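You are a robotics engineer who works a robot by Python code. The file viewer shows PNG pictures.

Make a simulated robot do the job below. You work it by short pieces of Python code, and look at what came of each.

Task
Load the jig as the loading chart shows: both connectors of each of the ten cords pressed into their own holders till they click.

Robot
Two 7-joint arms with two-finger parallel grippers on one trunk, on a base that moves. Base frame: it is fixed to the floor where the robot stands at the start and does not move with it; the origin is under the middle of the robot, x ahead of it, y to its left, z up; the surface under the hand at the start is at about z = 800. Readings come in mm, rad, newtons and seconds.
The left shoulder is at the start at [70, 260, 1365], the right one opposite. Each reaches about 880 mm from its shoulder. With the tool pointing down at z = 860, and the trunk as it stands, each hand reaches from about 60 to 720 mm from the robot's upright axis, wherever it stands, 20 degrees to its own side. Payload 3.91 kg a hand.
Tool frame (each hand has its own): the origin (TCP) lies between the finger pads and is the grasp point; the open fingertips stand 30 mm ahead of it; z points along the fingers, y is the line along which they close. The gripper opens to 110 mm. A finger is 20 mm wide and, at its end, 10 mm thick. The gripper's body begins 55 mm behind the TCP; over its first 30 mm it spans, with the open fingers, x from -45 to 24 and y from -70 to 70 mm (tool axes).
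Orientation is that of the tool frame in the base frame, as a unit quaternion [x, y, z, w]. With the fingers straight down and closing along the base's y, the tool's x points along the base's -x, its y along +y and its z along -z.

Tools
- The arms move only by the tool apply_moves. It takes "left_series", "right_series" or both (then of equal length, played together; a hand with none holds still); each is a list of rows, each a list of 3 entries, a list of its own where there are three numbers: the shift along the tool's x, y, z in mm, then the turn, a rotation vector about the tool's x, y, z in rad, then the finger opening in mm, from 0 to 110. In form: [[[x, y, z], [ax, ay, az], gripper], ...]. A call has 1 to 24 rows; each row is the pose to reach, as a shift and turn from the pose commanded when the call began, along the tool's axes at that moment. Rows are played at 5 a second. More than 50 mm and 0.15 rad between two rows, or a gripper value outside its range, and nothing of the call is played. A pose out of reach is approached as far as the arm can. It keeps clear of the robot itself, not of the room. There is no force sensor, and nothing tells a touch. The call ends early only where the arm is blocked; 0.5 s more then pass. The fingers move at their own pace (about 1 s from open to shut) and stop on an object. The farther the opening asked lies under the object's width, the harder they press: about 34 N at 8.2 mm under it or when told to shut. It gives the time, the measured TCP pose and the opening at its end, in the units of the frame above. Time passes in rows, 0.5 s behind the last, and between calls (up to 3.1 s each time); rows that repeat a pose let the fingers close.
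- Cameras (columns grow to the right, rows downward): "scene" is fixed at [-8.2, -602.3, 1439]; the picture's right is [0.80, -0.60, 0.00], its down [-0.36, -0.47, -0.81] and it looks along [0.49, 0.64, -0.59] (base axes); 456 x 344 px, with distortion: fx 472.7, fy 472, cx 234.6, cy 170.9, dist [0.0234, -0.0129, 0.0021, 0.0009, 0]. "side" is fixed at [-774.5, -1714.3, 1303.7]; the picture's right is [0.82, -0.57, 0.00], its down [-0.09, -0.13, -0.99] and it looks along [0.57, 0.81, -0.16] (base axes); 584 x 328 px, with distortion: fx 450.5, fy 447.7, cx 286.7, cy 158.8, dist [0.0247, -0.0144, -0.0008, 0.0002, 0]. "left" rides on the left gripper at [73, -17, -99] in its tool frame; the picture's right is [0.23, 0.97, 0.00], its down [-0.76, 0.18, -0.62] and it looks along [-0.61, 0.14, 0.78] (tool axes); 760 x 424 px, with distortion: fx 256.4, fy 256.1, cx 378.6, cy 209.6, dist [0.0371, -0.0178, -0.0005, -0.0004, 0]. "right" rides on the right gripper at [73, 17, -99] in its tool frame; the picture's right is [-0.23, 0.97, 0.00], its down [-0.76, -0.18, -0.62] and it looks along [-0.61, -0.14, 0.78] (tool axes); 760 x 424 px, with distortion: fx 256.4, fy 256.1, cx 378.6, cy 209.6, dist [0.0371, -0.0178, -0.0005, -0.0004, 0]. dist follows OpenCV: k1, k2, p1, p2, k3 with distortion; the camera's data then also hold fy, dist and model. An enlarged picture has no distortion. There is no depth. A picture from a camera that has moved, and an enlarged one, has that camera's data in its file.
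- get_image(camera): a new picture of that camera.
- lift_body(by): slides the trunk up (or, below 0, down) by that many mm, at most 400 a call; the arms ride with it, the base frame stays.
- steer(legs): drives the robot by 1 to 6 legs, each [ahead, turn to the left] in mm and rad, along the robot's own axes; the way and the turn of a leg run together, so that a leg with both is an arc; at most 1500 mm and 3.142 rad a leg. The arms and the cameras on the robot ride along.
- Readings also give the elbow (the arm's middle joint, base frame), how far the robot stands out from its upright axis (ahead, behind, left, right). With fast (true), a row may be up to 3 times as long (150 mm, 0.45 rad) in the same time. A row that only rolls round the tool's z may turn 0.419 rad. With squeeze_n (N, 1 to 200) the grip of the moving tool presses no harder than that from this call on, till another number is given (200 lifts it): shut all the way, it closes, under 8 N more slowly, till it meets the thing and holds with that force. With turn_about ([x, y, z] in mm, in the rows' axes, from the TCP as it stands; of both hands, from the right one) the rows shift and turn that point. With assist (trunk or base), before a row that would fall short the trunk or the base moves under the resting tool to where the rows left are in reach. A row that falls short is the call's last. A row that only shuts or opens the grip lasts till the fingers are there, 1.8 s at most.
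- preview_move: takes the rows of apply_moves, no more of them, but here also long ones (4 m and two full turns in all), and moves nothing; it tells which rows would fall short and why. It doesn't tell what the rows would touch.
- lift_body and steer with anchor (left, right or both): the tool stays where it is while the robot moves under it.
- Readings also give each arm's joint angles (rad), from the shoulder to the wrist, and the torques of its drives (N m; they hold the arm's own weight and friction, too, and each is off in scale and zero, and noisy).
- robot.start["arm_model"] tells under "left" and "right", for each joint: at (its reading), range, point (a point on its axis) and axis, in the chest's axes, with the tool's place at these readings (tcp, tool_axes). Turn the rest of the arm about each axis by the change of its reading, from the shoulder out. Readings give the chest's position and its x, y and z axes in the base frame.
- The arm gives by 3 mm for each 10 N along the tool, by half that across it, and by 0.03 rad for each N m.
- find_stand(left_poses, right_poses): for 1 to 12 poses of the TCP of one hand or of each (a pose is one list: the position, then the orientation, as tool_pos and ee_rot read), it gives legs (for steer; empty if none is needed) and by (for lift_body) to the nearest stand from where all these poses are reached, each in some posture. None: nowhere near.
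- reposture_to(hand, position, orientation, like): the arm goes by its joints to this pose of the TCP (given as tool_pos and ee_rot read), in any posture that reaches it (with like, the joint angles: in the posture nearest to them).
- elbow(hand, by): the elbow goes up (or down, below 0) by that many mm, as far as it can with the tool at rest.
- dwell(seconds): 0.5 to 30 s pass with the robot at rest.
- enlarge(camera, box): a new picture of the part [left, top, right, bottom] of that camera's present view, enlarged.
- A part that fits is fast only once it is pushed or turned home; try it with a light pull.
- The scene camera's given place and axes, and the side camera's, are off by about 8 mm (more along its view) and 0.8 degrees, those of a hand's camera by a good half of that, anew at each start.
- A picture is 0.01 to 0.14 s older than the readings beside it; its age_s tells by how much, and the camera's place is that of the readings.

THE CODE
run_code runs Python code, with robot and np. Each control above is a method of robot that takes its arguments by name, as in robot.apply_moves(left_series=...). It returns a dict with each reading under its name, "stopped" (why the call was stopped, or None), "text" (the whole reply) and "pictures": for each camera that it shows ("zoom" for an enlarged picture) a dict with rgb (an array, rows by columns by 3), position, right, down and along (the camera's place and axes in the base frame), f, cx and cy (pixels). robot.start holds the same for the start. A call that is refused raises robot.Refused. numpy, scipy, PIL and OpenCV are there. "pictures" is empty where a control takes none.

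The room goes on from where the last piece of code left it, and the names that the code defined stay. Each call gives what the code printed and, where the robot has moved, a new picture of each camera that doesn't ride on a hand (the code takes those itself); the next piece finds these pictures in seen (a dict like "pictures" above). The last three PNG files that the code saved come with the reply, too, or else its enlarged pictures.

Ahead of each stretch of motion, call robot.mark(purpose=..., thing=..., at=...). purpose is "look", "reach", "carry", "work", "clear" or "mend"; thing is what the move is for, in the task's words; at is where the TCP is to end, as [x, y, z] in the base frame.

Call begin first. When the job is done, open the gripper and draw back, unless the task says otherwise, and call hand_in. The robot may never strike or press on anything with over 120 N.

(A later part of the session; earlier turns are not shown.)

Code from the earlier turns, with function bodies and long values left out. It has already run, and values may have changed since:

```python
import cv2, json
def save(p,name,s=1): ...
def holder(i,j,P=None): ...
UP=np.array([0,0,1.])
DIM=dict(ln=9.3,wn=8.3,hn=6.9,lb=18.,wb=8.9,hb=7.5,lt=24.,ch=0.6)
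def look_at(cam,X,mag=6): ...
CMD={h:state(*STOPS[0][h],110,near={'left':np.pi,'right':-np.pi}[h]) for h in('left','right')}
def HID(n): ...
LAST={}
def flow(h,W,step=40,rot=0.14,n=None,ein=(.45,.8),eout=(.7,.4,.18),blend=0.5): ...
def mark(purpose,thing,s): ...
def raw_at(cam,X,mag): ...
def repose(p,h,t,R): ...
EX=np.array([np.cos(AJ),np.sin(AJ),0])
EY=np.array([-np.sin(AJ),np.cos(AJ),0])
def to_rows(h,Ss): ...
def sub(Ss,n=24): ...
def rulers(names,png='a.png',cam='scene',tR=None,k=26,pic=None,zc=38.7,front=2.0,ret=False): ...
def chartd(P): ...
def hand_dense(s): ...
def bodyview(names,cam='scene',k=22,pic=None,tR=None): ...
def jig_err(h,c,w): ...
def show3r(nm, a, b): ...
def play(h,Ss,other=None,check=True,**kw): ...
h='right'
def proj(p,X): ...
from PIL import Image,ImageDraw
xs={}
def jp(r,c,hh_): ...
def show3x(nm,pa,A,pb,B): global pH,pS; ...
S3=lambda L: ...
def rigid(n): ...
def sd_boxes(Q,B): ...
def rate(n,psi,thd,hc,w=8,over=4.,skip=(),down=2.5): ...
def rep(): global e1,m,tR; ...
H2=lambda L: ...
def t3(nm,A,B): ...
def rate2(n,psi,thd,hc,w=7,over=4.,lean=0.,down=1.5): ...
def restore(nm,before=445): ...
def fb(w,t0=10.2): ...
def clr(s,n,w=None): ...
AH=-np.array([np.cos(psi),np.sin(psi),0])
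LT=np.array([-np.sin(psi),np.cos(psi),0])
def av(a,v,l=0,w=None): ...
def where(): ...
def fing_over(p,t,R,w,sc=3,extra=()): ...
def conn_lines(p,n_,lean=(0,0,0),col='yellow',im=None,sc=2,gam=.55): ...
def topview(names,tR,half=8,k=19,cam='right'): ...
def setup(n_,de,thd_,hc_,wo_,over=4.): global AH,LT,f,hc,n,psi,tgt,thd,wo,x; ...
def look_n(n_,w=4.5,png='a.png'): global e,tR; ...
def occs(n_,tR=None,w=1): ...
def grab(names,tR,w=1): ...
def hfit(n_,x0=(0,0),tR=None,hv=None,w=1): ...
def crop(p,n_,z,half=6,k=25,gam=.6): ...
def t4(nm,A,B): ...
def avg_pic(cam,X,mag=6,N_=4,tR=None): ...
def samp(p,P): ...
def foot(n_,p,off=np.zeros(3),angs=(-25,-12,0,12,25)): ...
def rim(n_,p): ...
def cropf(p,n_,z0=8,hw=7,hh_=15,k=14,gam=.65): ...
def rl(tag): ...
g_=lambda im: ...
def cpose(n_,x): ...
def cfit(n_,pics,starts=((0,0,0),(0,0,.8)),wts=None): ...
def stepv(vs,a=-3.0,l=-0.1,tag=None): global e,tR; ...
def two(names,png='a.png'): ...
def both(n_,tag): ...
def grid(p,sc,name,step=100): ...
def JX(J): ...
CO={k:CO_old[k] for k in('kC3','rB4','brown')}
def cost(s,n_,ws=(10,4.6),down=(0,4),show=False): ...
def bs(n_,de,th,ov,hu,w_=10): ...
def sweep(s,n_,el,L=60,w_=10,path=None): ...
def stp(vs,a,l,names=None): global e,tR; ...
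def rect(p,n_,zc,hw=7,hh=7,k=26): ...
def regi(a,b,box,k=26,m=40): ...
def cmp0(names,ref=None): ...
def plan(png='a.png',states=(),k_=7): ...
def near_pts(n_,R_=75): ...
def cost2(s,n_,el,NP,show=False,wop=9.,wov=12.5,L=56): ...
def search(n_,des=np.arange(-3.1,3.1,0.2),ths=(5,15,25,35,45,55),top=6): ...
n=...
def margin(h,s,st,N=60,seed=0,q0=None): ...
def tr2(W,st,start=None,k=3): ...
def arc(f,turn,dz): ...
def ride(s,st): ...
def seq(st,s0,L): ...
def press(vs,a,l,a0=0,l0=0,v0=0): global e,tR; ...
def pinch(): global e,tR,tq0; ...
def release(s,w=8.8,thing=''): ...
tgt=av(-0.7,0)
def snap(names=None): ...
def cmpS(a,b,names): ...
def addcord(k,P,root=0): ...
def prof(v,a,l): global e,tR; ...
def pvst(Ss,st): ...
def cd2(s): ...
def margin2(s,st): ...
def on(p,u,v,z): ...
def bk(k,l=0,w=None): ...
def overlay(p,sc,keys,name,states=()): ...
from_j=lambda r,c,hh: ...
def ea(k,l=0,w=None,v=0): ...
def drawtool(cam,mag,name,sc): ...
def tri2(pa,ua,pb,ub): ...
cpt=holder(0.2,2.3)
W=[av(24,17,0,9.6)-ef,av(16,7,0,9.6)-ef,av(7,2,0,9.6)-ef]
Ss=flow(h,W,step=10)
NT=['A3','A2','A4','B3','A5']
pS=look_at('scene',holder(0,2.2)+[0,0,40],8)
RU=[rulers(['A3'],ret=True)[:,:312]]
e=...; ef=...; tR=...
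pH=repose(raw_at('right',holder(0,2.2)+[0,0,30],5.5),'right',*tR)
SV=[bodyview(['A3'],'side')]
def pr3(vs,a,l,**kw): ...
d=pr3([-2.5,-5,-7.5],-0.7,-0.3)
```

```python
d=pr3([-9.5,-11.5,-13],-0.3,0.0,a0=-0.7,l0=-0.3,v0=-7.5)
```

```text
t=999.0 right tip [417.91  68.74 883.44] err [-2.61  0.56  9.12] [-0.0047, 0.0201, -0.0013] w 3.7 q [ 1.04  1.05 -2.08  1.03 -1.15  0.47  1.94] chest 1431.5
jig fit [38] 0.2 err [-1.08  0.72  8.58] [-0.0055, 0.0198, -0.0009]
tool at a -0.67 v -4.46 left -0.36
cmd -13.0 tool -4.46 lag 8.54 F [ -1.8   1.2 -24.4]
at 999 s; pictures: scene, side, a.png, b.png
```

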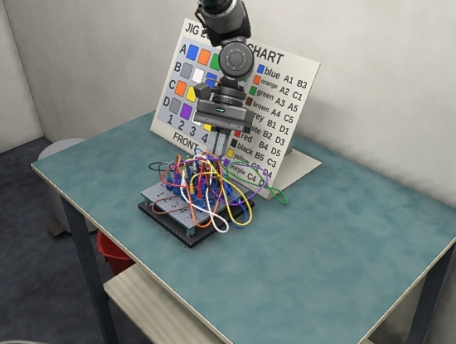

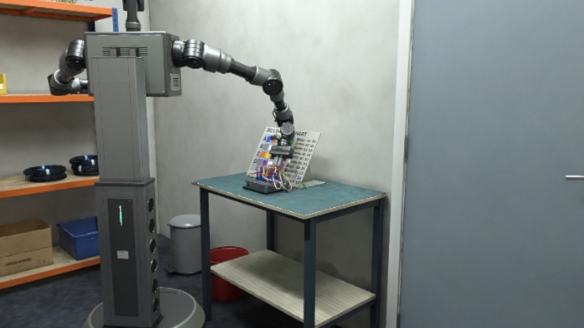

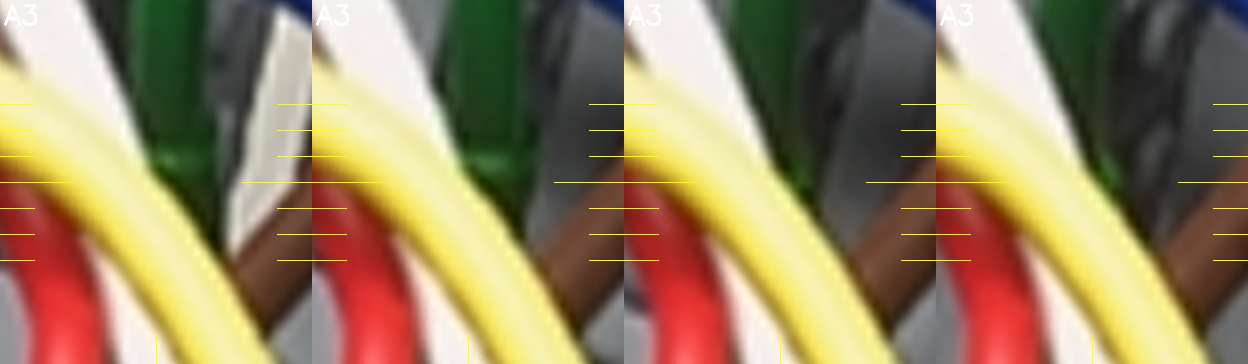

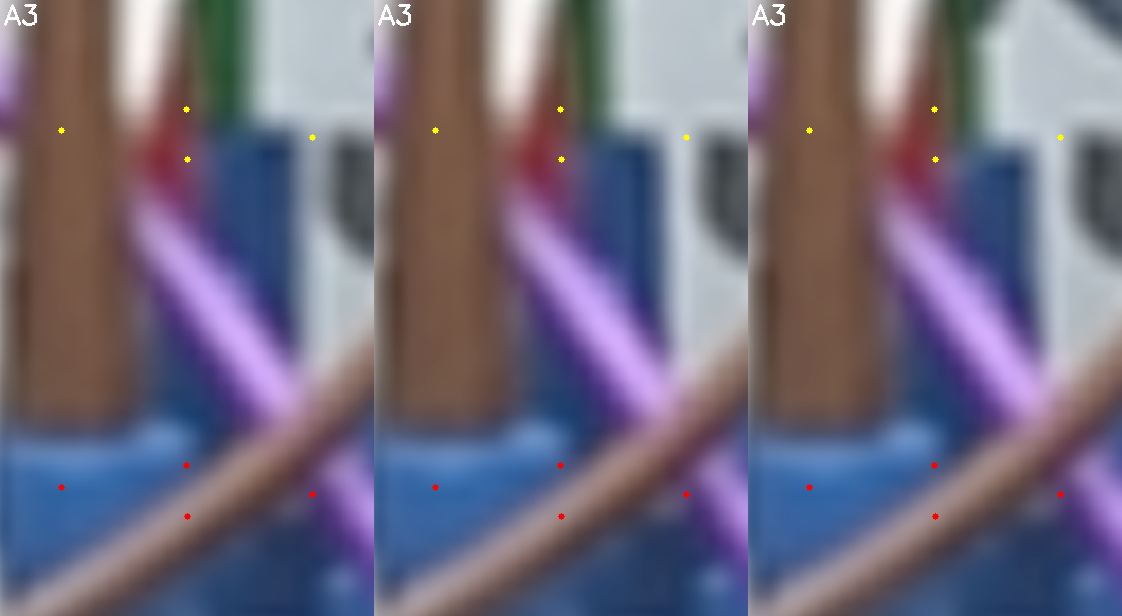

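```python
d=pr3([-13.5,-14],0.2,0.3,a0=-0.3,l0=0.0,v0=-13)
vz=d[2]-0.6
d=pr3([-11,-8,vz],-0.3,-0.1,a0=0.2,l0=0.3,v0=-14)
```

```text
t=999.5 right tip [418.12  68.67 883.42] err [-2.98  0.52 10.1 ] [-0.0059, 0.0204, -0.0031] w 3.7 q [ 1.04  1.05 -2.08  1.02 -1.15  0.48  1.93] chest 1431.4
jig fit [36] 0.2 err [-1.48  0.62  9.54] [-0.0069, 0.0202, -0.0026]
tool at a -0.57 v -4.51 left -0.15
cmd -14.0 tool -4.51 lag 9.49 F [ -1.1   0.2 -24.7]
t=1000.4 right tip [419.4   68.69 882.41] err [-1.08  0.41  0.2 ] [-0.0024, 0.0073, -0.0065] w 3.7 q [ 1.05  1.07 -2.06  1.07 -1.14  0.45  1.95] chest 1430.4
jig fit [34] 0.14 err [-0.31  0.16  0.79] [-0.0037, 0.0076, -0.0056]
tool at a -0.24 v -4.36 left 0.39
cmd -5.1 tool -4.36 lag 0.75 F [1.1 0.1 0.1]
at 1000 s; pictures: scene, side, a.png, b.png
```

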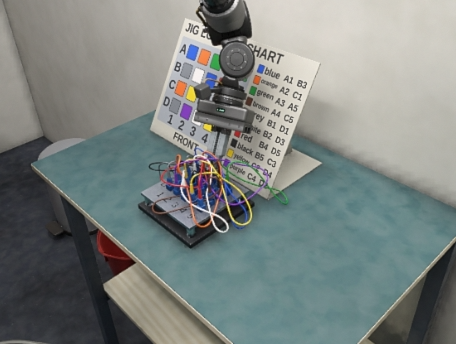

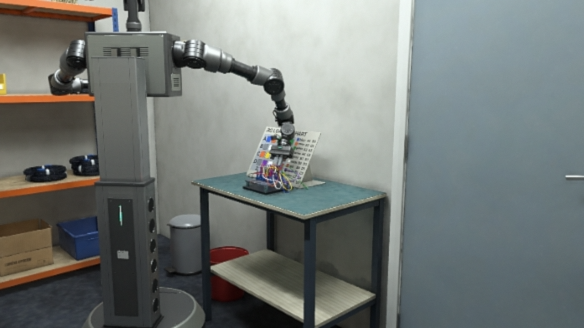

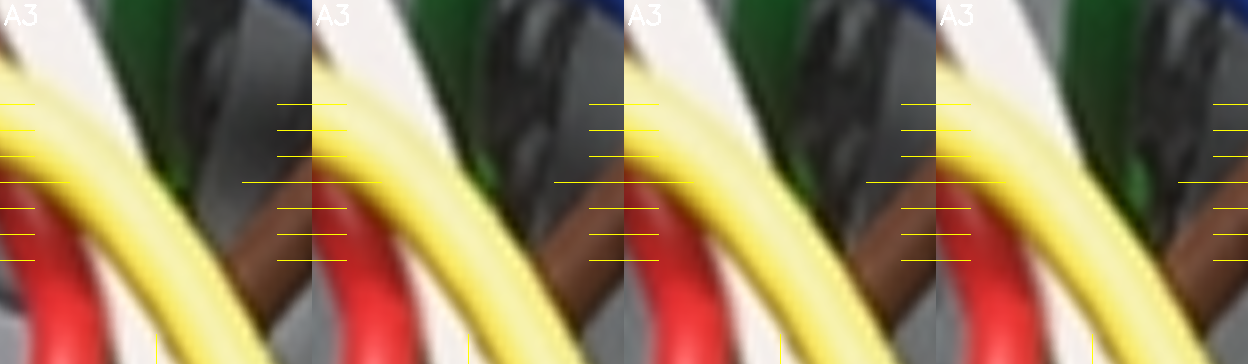

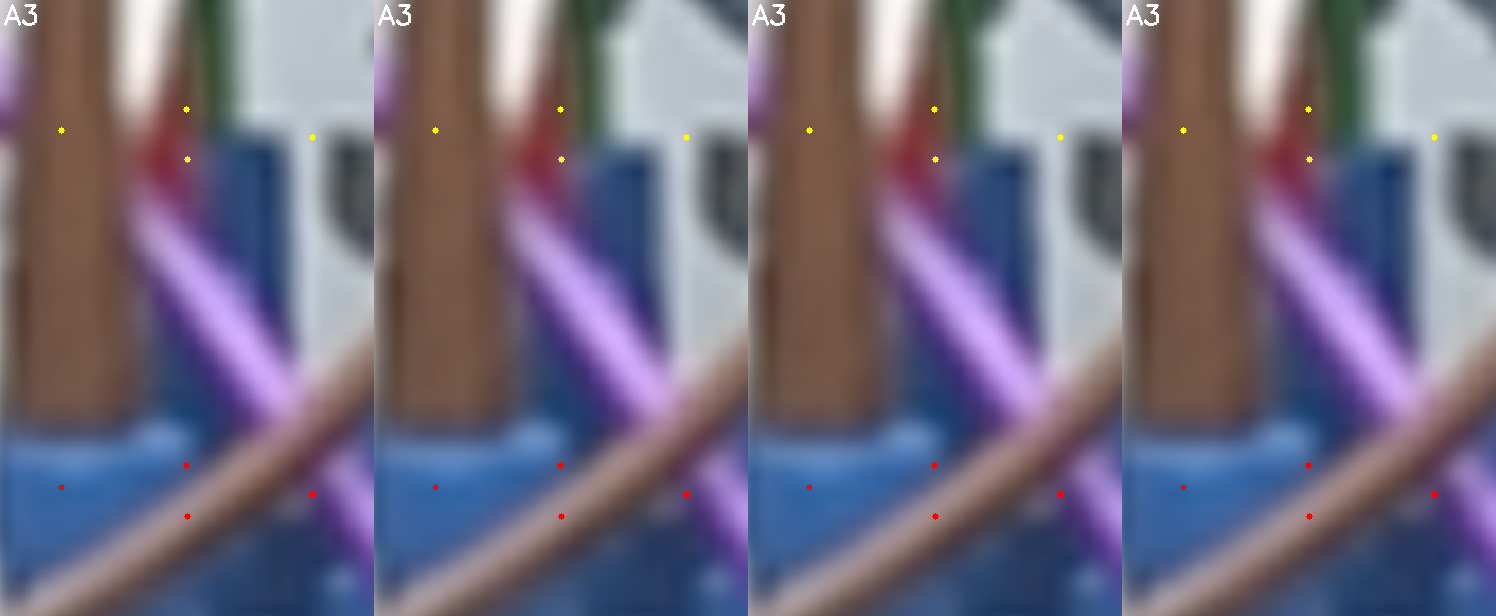

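```python
s=CMD[h].copy();mark('clear','A3 connector of the green cord',av(26,28))
release(s,9.0)
SV.append(bodyview([n],'side'))
if LAST[h+'_gripper_width']>7.4:
    W=[av(7,-2,0,9.0)-ef,av(16,6,0,9.0)-ef,av(24,17,0,9.0)-ef,av(27,30,0,9.0)-ef]
    play(h,flow(h,W,step=11),squeeze_n=200)
e,tR=jig_err(h,cpt,9);d=where()
SV.append(bodyview([n],'side'));Image.fromarray(np.hstack([SV[0]]+SV[-3:])).save('b.png')
Image.fromarray(np.vstack([rulers(['A1','A2','A3','A4','A5'],ret=True)])).save('c.png')
pH=repose(raw_at('right',holder(0,2.6)+[0,0,30],4.5),'right',*tR);save(pH,'a.png',2)
```

```text
t=1001.4 right tip [419.62  69.   882.59] err [-0.86  0.72  0.37] [-0.0026, 0.0053, -0.0071] w 5.1 q [ 1.05  1.08 -2.06  1.07 -1.14  0.45  1.95] chest 1430.7
t=1002.5 right tip [419.72  68.96 881.59] err [-0.75  0.69 -0.62] [-0.0036, 0.0065, -0.0074] w 8.9 q [ 1.04  1.07 -2.06  1.06 -1.14  0.45  1.95] chest 1430.7
t=1004.2 right tip [443.93  80.58 915.99] err [-0.92 -0.01 -1.33] [-0.0037, 0.0052, -0.0068] w 8.9 q [ 1.14  1.07 -2.08  1.03 -1.25  0.47  1.88] chest 1430.7
jig fit [39] 0.23 err [-0.61 -0.21 -0.25] [-0.0042, 0.0056, -0.0059]
tool at a 26.62 v 29.71 left 0.69
at 1004 s; pictures: scene, side, b.png, c.png, a.png
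```

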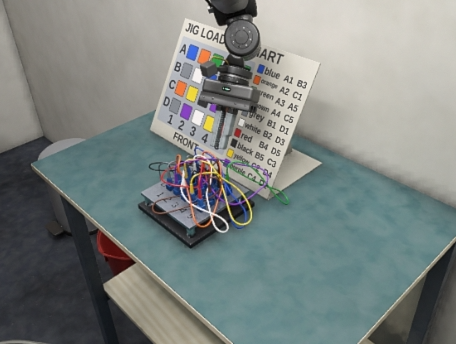

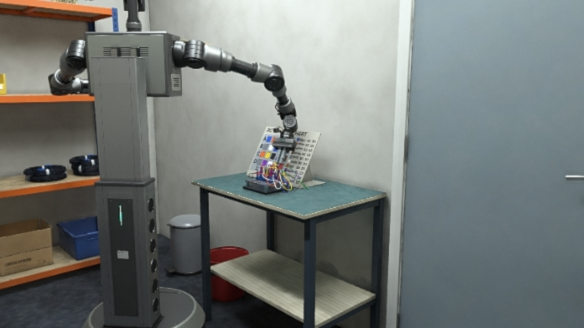

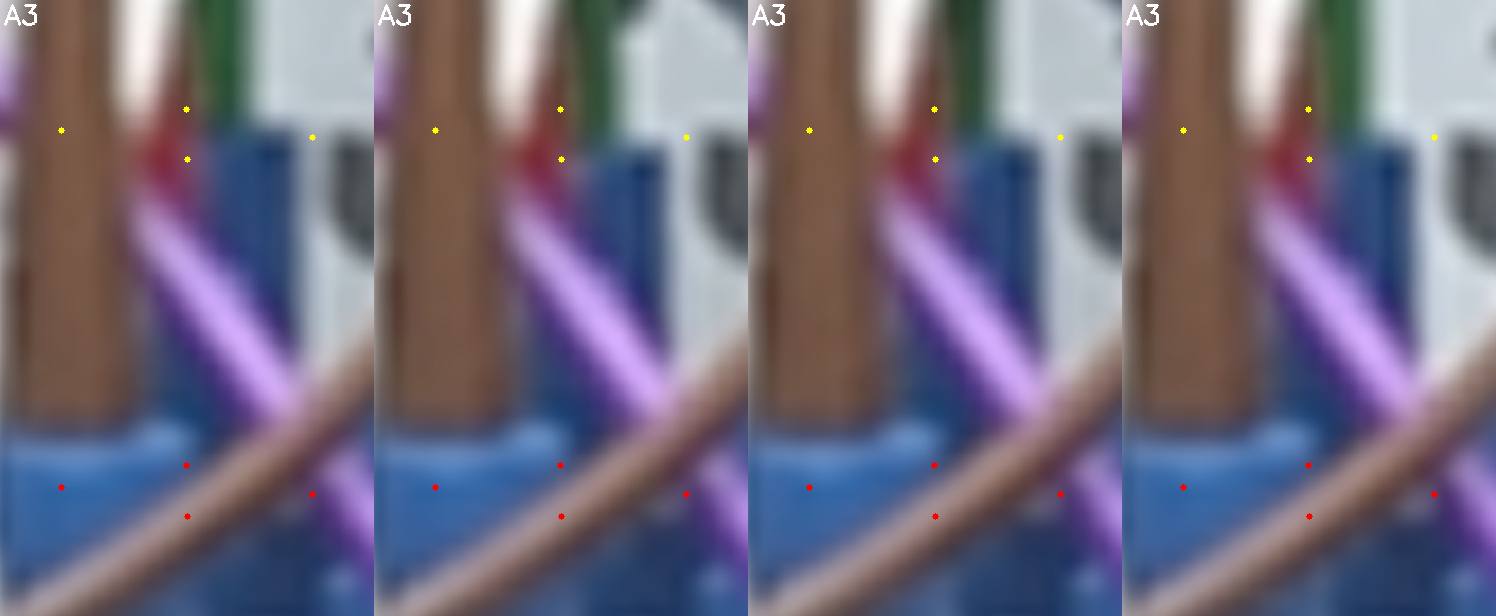

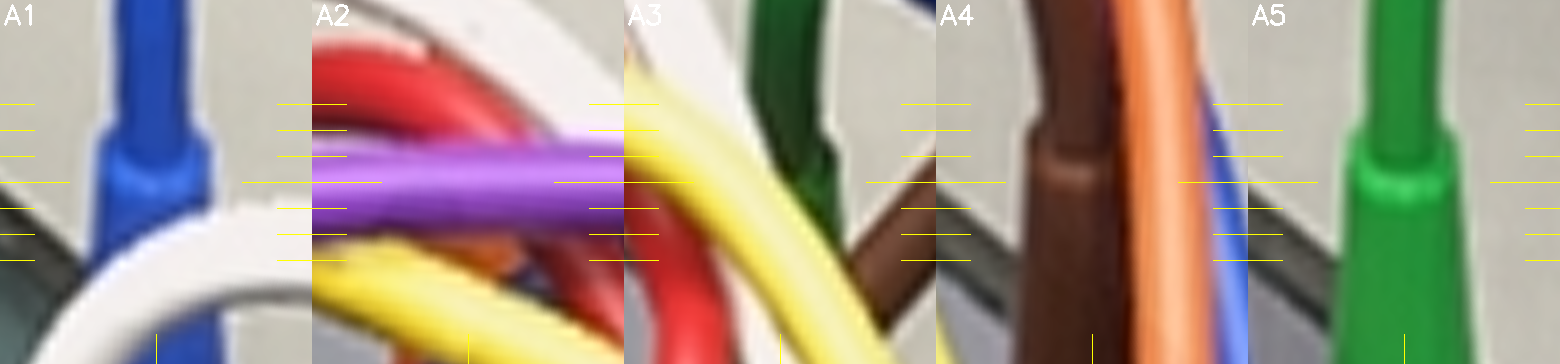

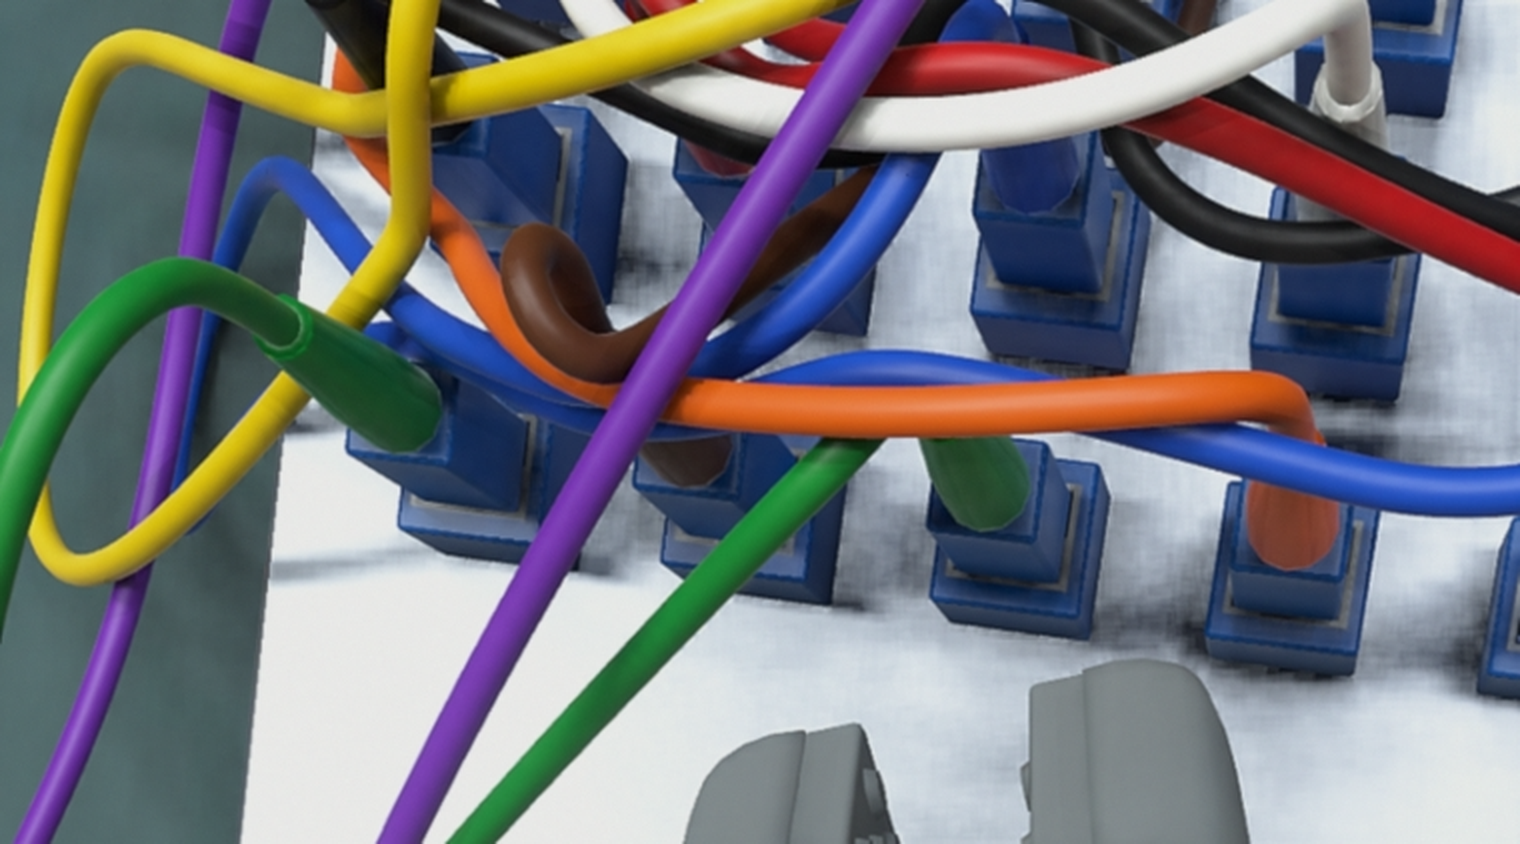

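```python
def planeview(n_,z,half=9,k=20,cam='right',p=None,box=None):
    X=holder(*HID(n_))+z*UP;p=p or repose(raw_at(cam,X,6),cam,*tR);g=np.mgrid[-half:half:1/k,-half:half:1/k]
    P=X[None]-g[1].reshape(-1,1)*EY-g[0].reshape(-1,1)*EX
    uv=proj(p,P).astype(np.float32).reshape(g.shape[1:]+(2,));im=cv2.remap(p['rgb'],uv[...,0],uv[...,1],cv2.INTER_CUBIC);im=((im/255.)**.6*255).astype(np.uint8)
    c=half*k
    for bx,by in box or []:
        for sx in(-1,1):
            for sy in(-1,1): cv2.circle(im,(int(c-sy*by*k),int(c-sx*bx*k)),2,(255,255,0),-1)
    v=p['position']-X;cv2.putText(im,'%s %.2f %.2f'%(n_,v@EX/v[2],v@EY/v[2]),(4,24),0,.8,(255,255,0),2);return im
print(DIM)
ns=['A2','A3','A4','A5']
Image.fromarray(np.vstack([np.hstack([planeview(m,16.5,box=[(DIM['hb']/2,DIM['wb']/2)]) for m in ns]),np.hstack([planeview(m,0,box=[(DIM['hb']/2,DIM['wb']/2)]) for m in ns])])).save('a.png')
```

```text
{'ln': 9.05, 'wn': np.float64(7.978449597296183), 'hn': 6.4, 'lb': 17.8, 'wb': np.float64(8.724838905105768), 'hb': np.float64(7.565900002999373), 'lt': 22.1, 'ch': 0.6, 'r0': np.float64(3.6037508404945715), 'r1': np.float64(3.2285553805575185), 'r2': 2.15, 'lm': 10.0}
at 1004 s; pictures: a.png
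```

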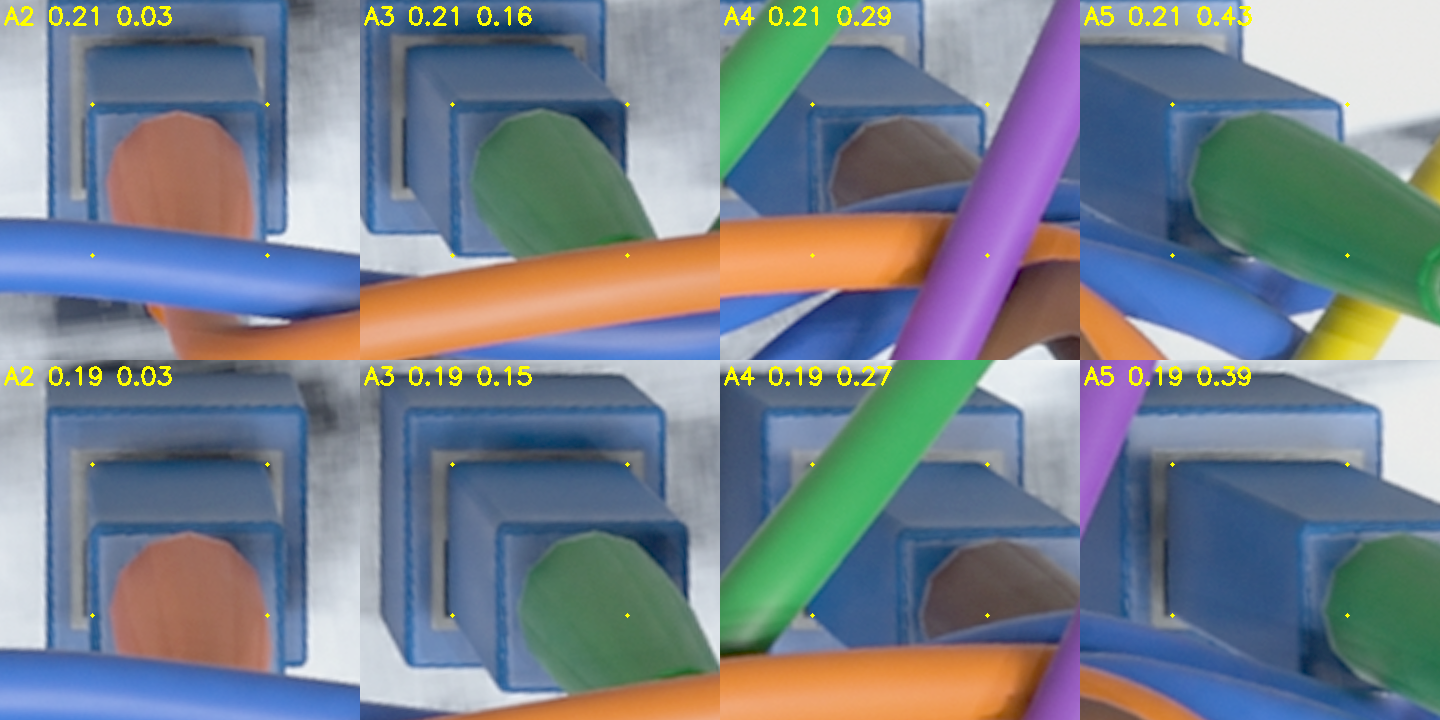

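```python
pH=repose(raw_at('right',holder(-0.5,3)+[0,0,42],4.2),'right',*tR)
pS=look_at('scene',holder(-0.4,3.1)+[0,0,40],9)
ks=['GA3','bA1','oA2','bB3','brown','pD2','pD2b','GA5','yC2','yD4']
overlay(pH,2,ks,'a.png');overlay(pS,3,ks,'b.png')
p2=look_at('side',holder(-0.2,3.1)+[0,0,35],14);overlay(p2,2.5,ks,'c.png')
```

```text
at 1004 s; pictures: a.png, b.png, c.png
```

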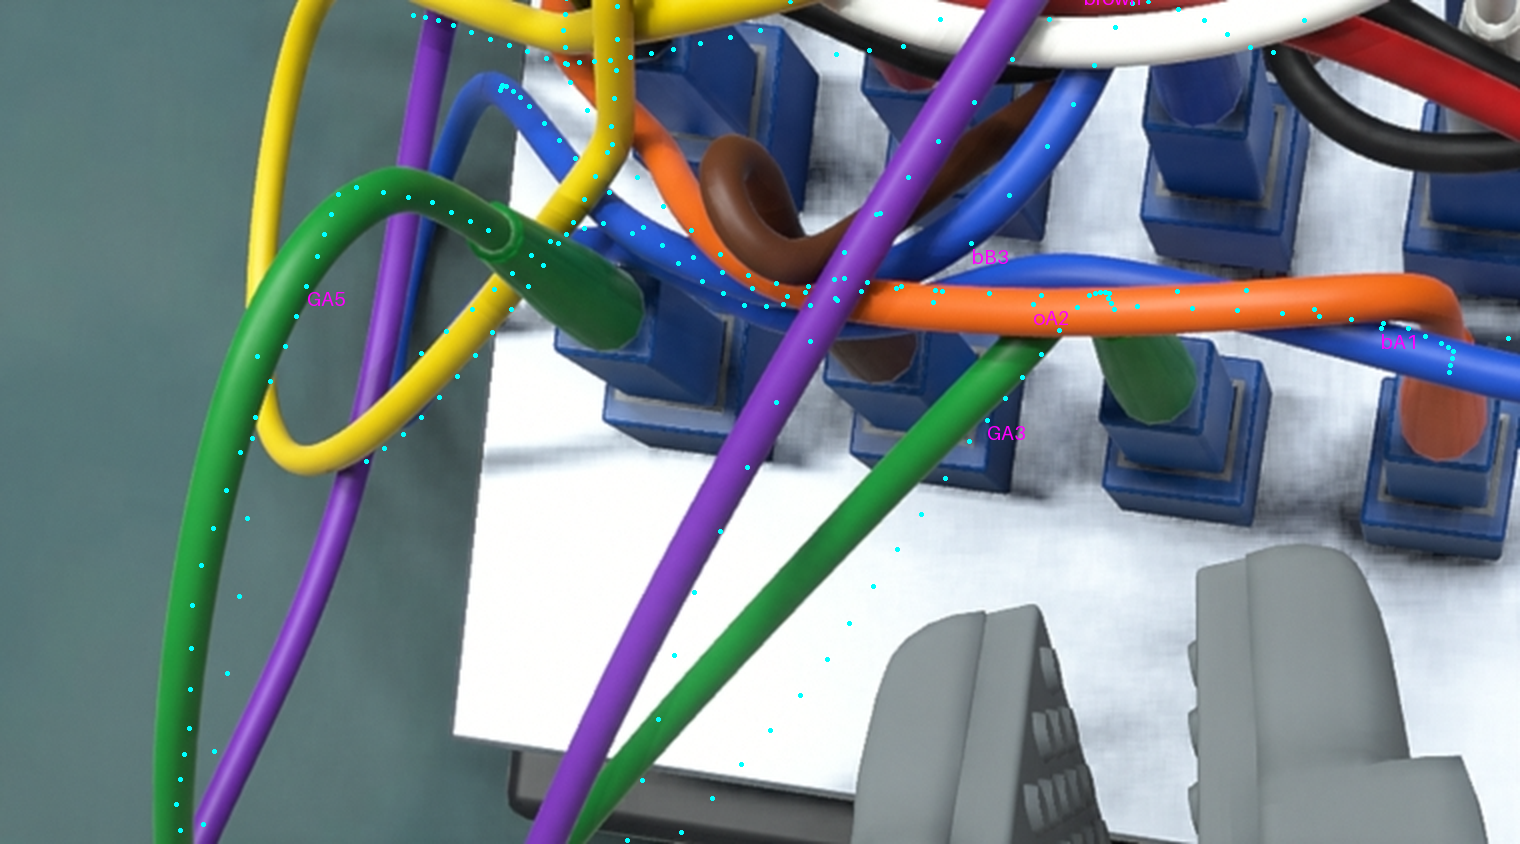

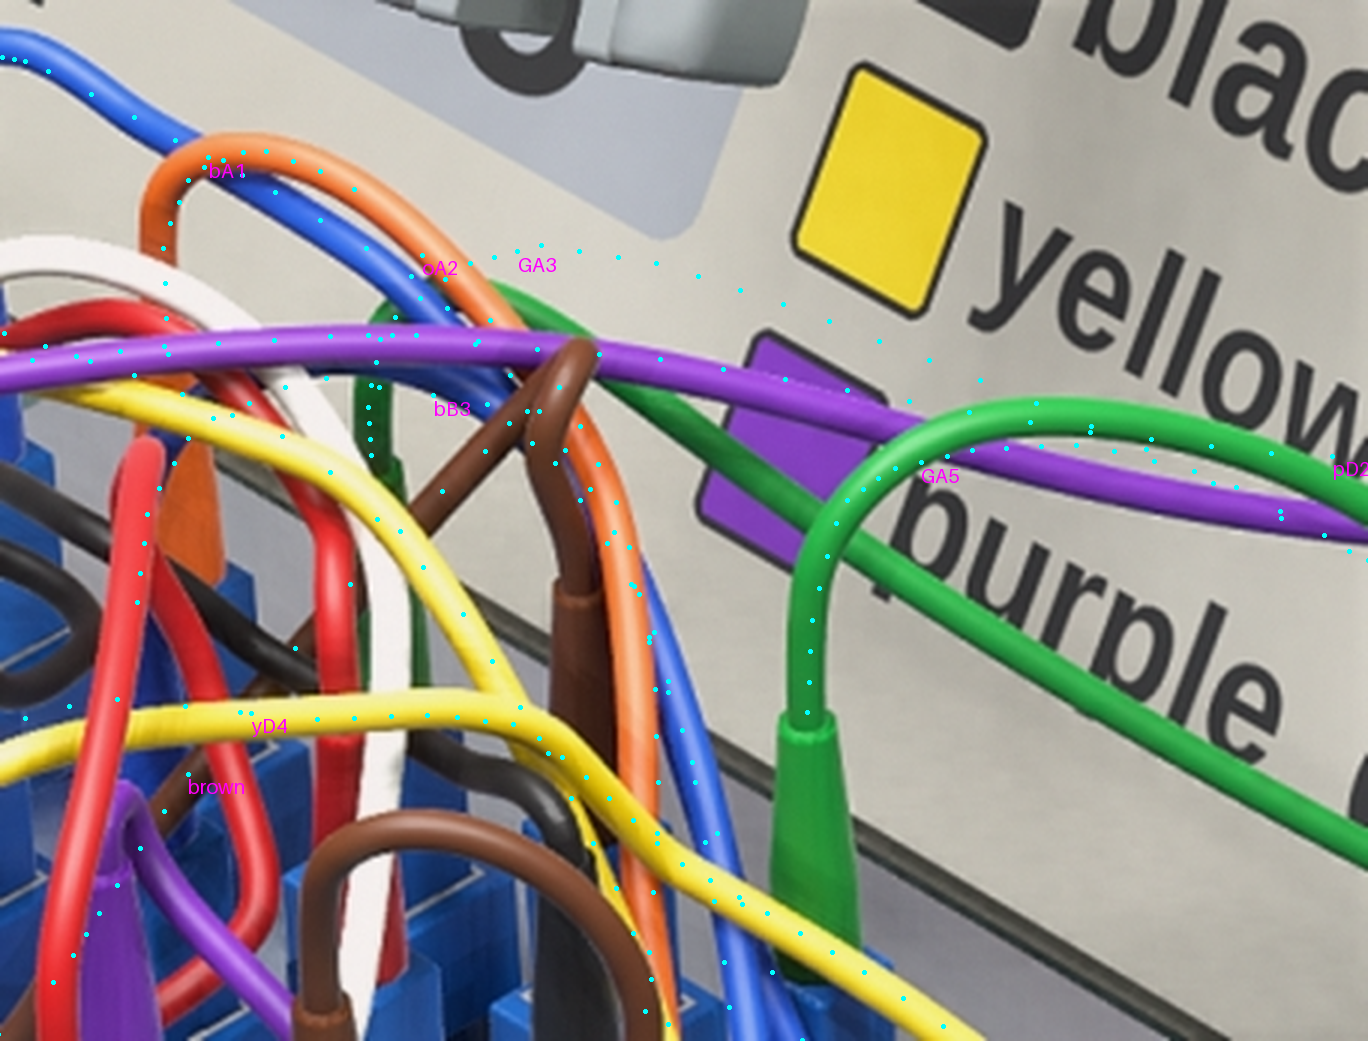

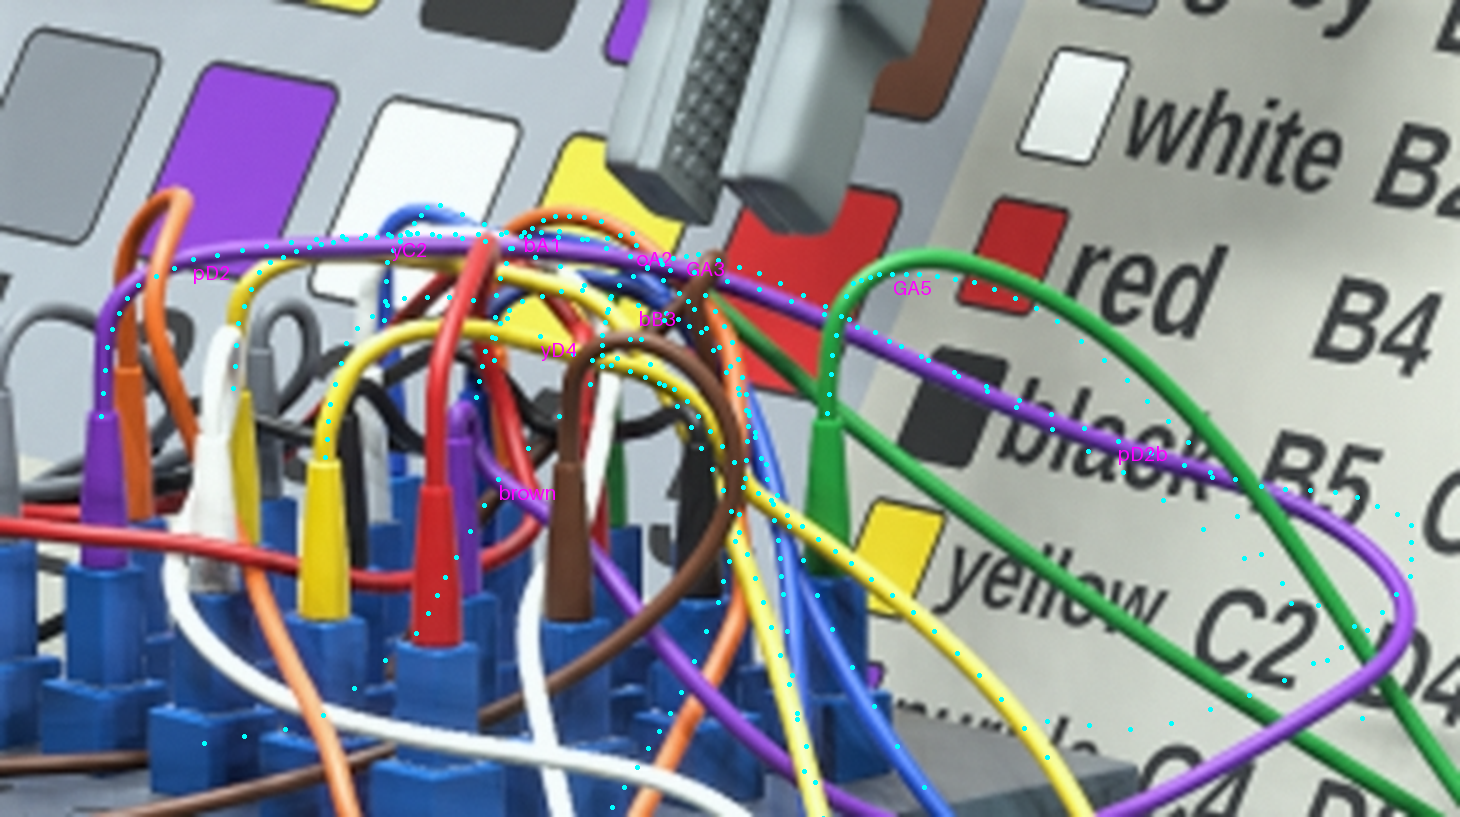

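```python
Pg=show3r('GA3',[(1040,340),(970,405),(900,470),(820,555),(740,640),(660,730),(590,820)],[(372,450),(375,340),(400,300),(450,285),(510,298),(570,335),(650,400),(750,475),(850,545),(1000,645),(1150,735),(1360,850)])
Pp=show3r('pD2',[(1010,20),(940,120),(870,230),(800,345),(730,470),(670,590),(610,710),(550,835)],[(0,372),(150,355),(300,345),(450,343),(600,358),(750,390),(900,432),(1050,475),(1200,505),(1360,528)])
Po=show3r('oA2',[(1300,297),(1150,305),(1000,310),(900,305),(800,295),(740,270),(690,210),(650,135)],[(190,160),(260,150),(350,185),(440,260),(520,350),(580,430),(615,520),(632,620),(640,750),(643,880)])
Pb=show3r('bA1',[(1200,283),(1060,272),(950,290),(860,315),(780,312),(700,280),(620,235),(575,190)],[(100,95),(250,185),(380,280),(470,350),(560,440),(620,540),(655,620),(690,720),(720,830),(742,950)])
Pbr=show3r('brown',[(785,240),(755,190),(740,155),(722,180),(735,230),(790,262),(850,238),(940,170),(1030,100)],[(577,590),(570,530),(548,460),(552,400),(578,355),(560,375),(520,420),(470,475),(420,525),(340,605),(290,655)])
```

```text
GA3 [[-0.24, 3.09, 52.59, 0.01], [-0.43, 3.28, 50.95, 0.05], [-0.6, 3.52, 45.48, 0.07], [-0.84, 3.84, 37.09, 0.03], [-1.11, 4.18, 28.83, 0.13], [-1.44, 4.57, 19.54, 0.1], [-1.81, 4.94, 10.23, 0.03]]
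pD2 [[0.52, 3.24, 58.01, 0.03], [0.26, 3.41, 56.99, 0.07], [-0.03, 3.58, 55.29, 0.08], [-0.34, 3.77, 52.66, 0.07], [-0.68, 3.99, 48.6, 0.11], [-1.03, 4.21, 43.59, 0.05], [-1.42, 4.45, 38.02, 0.02], [-1.85, 4.7, 32.44, 0.1]]
oA2 [[-0.1, 2.36, 58.51, 0.01], [-0.17, 2.75, 59.15, 0.02], [-0.2, 3.18, 55.89, 0.04], [-0.19, 3.5, 52.61, 0.06], [-0.16, 3.86, 47.9, 0.0], [-0.03, 4.17, 39.51, 0.11], [0.18, 4.43, 34.61, 0.13], [0.49, 4.73, 26.68, 0.51]]
bA1 [[-0.07, 2.65, 55.81, 0.09], [-0.07, 3.05, 54.38, 0.04], [-0.12, 3.38, 51.42, 0.05], [-0.18, 3.69, 46.71, 0.04], [-0.15, 4.01, 40.77, 0.03], [-0.02, 4.38, 34.12, 0.02], [0.18, 4.82, 24.97, 0.37], [0.33, 5.05, 22.28, 0.32]]
brown [[0.03, 3.98, 44.03, 0.04], [0.11, 4.01, 49.15, 0.0], [0.16, 4.02, 52.38, 0.33], [0.03, 3.98, 57.53, 0.03], [-0.1, 3.93, 57.68, 0.31], [-0.13, 3.81, 54.63, 0.0], [-0.0, 3.7, 49.97, 0.04], [0.3, 3.56, 42.34, 0.05], [0.64, 3.39, 34.55, 0.04]]
at 1004 s; pictures: none, as the robot has not moved
```

```python
addcord('GA3',np.vstack([[from_j(0,3,39),from_j(0,3,46)],Pg]))
addcord('pD2b',Pp);addcord('pD2',CO['pD2'][:8])
addcord('oA2',np.vstack([CO['oA2'][:3],Po[:5],CO['oA2'][6:]]));addcord('bA1',np.vstack([CO['bA1'][:5],Pb[:6],CO['bA1'][10:]]))
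addcord('brown',np.vstack([[from_j(0,4,39)],Pbr,CO['brown'][2:]]))
ef=e.copy();ef[3:]=0
xs['A4']=np.r_[(-0.6*EX+0.35*EY)[:2],0.4]
setup('A4',-3.08,33,26.5-3.8*np.tan(np.radians(33)),9.6,3.8)
cur=CMD[h]+ef;dd=(cur-tgt)[:3];print(dd@AH,dd[2],dd@LT)
w1=av(22,14,-27,9.0);w1[3]+=0.12
W=[w1-ef,av(19,4,-20,9.0)-ef,av(13,2,-2,9.0)-ef,av(8,1,0,9.0)-ef]
Ss=flow(h,W,step=11)
for s in Ss: dd=(s+ef-tgt)[:3];print(np.round([dd@AH,dd[2],dd@LT,s[3]],2),clr(s+ef,'A4'),round(chartd(hand_dense(s))))
for s in [av(4,0),av(0,0),av(0,0,0,5),av(0,-4,0,5),av(0,-4,0,12)]: print(clr(s,'A4'),round(chartd(hand_dense(s))))
t=robot.preview_move(right_series=to_rows(h,sub(Ss+[av(0,0),av(0,-14)])))['text'];print(t[:600])
```

```text
27.73580738937705 37.006573869999215 -31.6347563464021
[ 26.75  33.05 -30.84  -2.7 ] ({}, {}) 32
[ 25.    26.05 -29.34  -2.75] ({}, {}) 31
[ 22.8   17.48 -27.09  -2.81] ({}, {}) 31
[ 20.64   9.48 -23.81  -2.88] ({}, {}) 31
[ 18.16   4.44 -17.31  -2.94] ({}, {'GA3': -2.3}) 30
[15.2   2.74 -8.72 -2.95] ({}, {'GA3': -6.5, 'pD2b': -2.2}) 31
[12.41  1.94 -2.83 -2.95] ({}, {'GA3': -6.0, 'pD2b': -6.4}) 33
[ 9.55  1.31 -0.62 -2.95] ({}, {'GA3': -3.8, 'pD2b': -6.4}) 35
[ 8.    1.    0.   -2.95] ({}, {'GA3': -4.4, 'pD2b': -6.5}) 36
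({}, {'GA3': -5.5, 'pD2b': -6.0}) 40
({}, {'bB3': -2.4, 'bA1': -1.1, 'GA3': -6.5, 'pD2b': -4.6}) 43
({}, {'bB3': -2.3, 'bA1': -1.1, 'GA3': -6.6, 'pD2b': -5.9}) 43
({}, {'bB3': -0.2, 'GA3': -6.6, 'pD2b': -6.5}) 41
({'A3': 3.2, 'A5': 4.8}, {'bB3': -0.2, 'GA3': -5.5, 'pD2b': -4.8}) 41
every row is in reach
at 1004 s; pictures: scene, side
```

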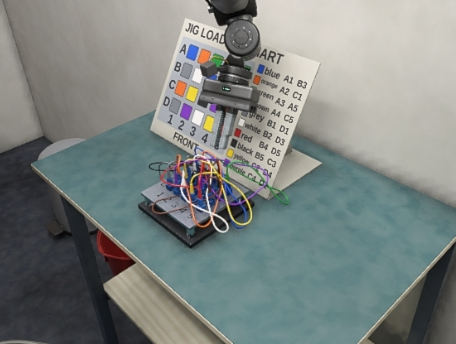

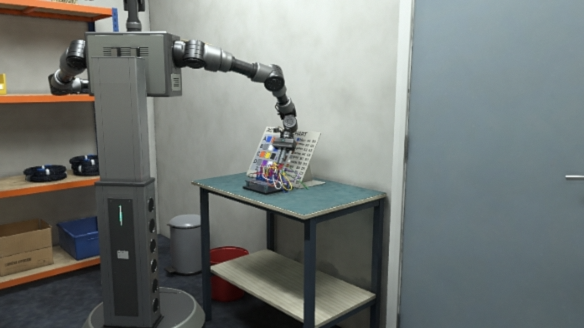

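```python
S0=snap()
W=[w1-ef,av(20,3.5,-20,9.0)-ef,av(17,1.5,-3,9.0)-ef,av(14,1,0,9.0)-ef]
mark('reach','A4 connector of the brown cord',tgt)
play(h,flow(h,W,step=10))
cpt=holder(0.1,2.7)
e,tR=jig_err(h,cpt,9);d=where()
pH=repose(raw_at('right',holder(-0.3,3)+[0,0,35],4.2),'right',*tR);save(pH,'a.png',2)
pS=look_at('scene',holder(-0.4,3.1)+[0,0,40],8);save(pS,'b.png',2.4)
Image.fromarray(np.vstack([rulers(['A1','A2','A3','A4','A5'],ret=True)])).save('c.png')
```

```text
t=1006.5 right tip [436.31  46.87 881.86] err [-1.07 -0.05  0.55] [-0.0047, 0.0112, -0.0062] w 8.8 q [ 0.98  1.07 -2.07  0.84 -1.12  0.7   2.  ] chest 1426.6
jig fit [25] 0.17 err [-0.91 -0.22 -0.44] [-0.0057, 0.0106, -0.0059]
tool at a 13.70 v 0.81 left -0.05
at 1007 s; pictures: scene, side, a.png, b.png, c.png
```

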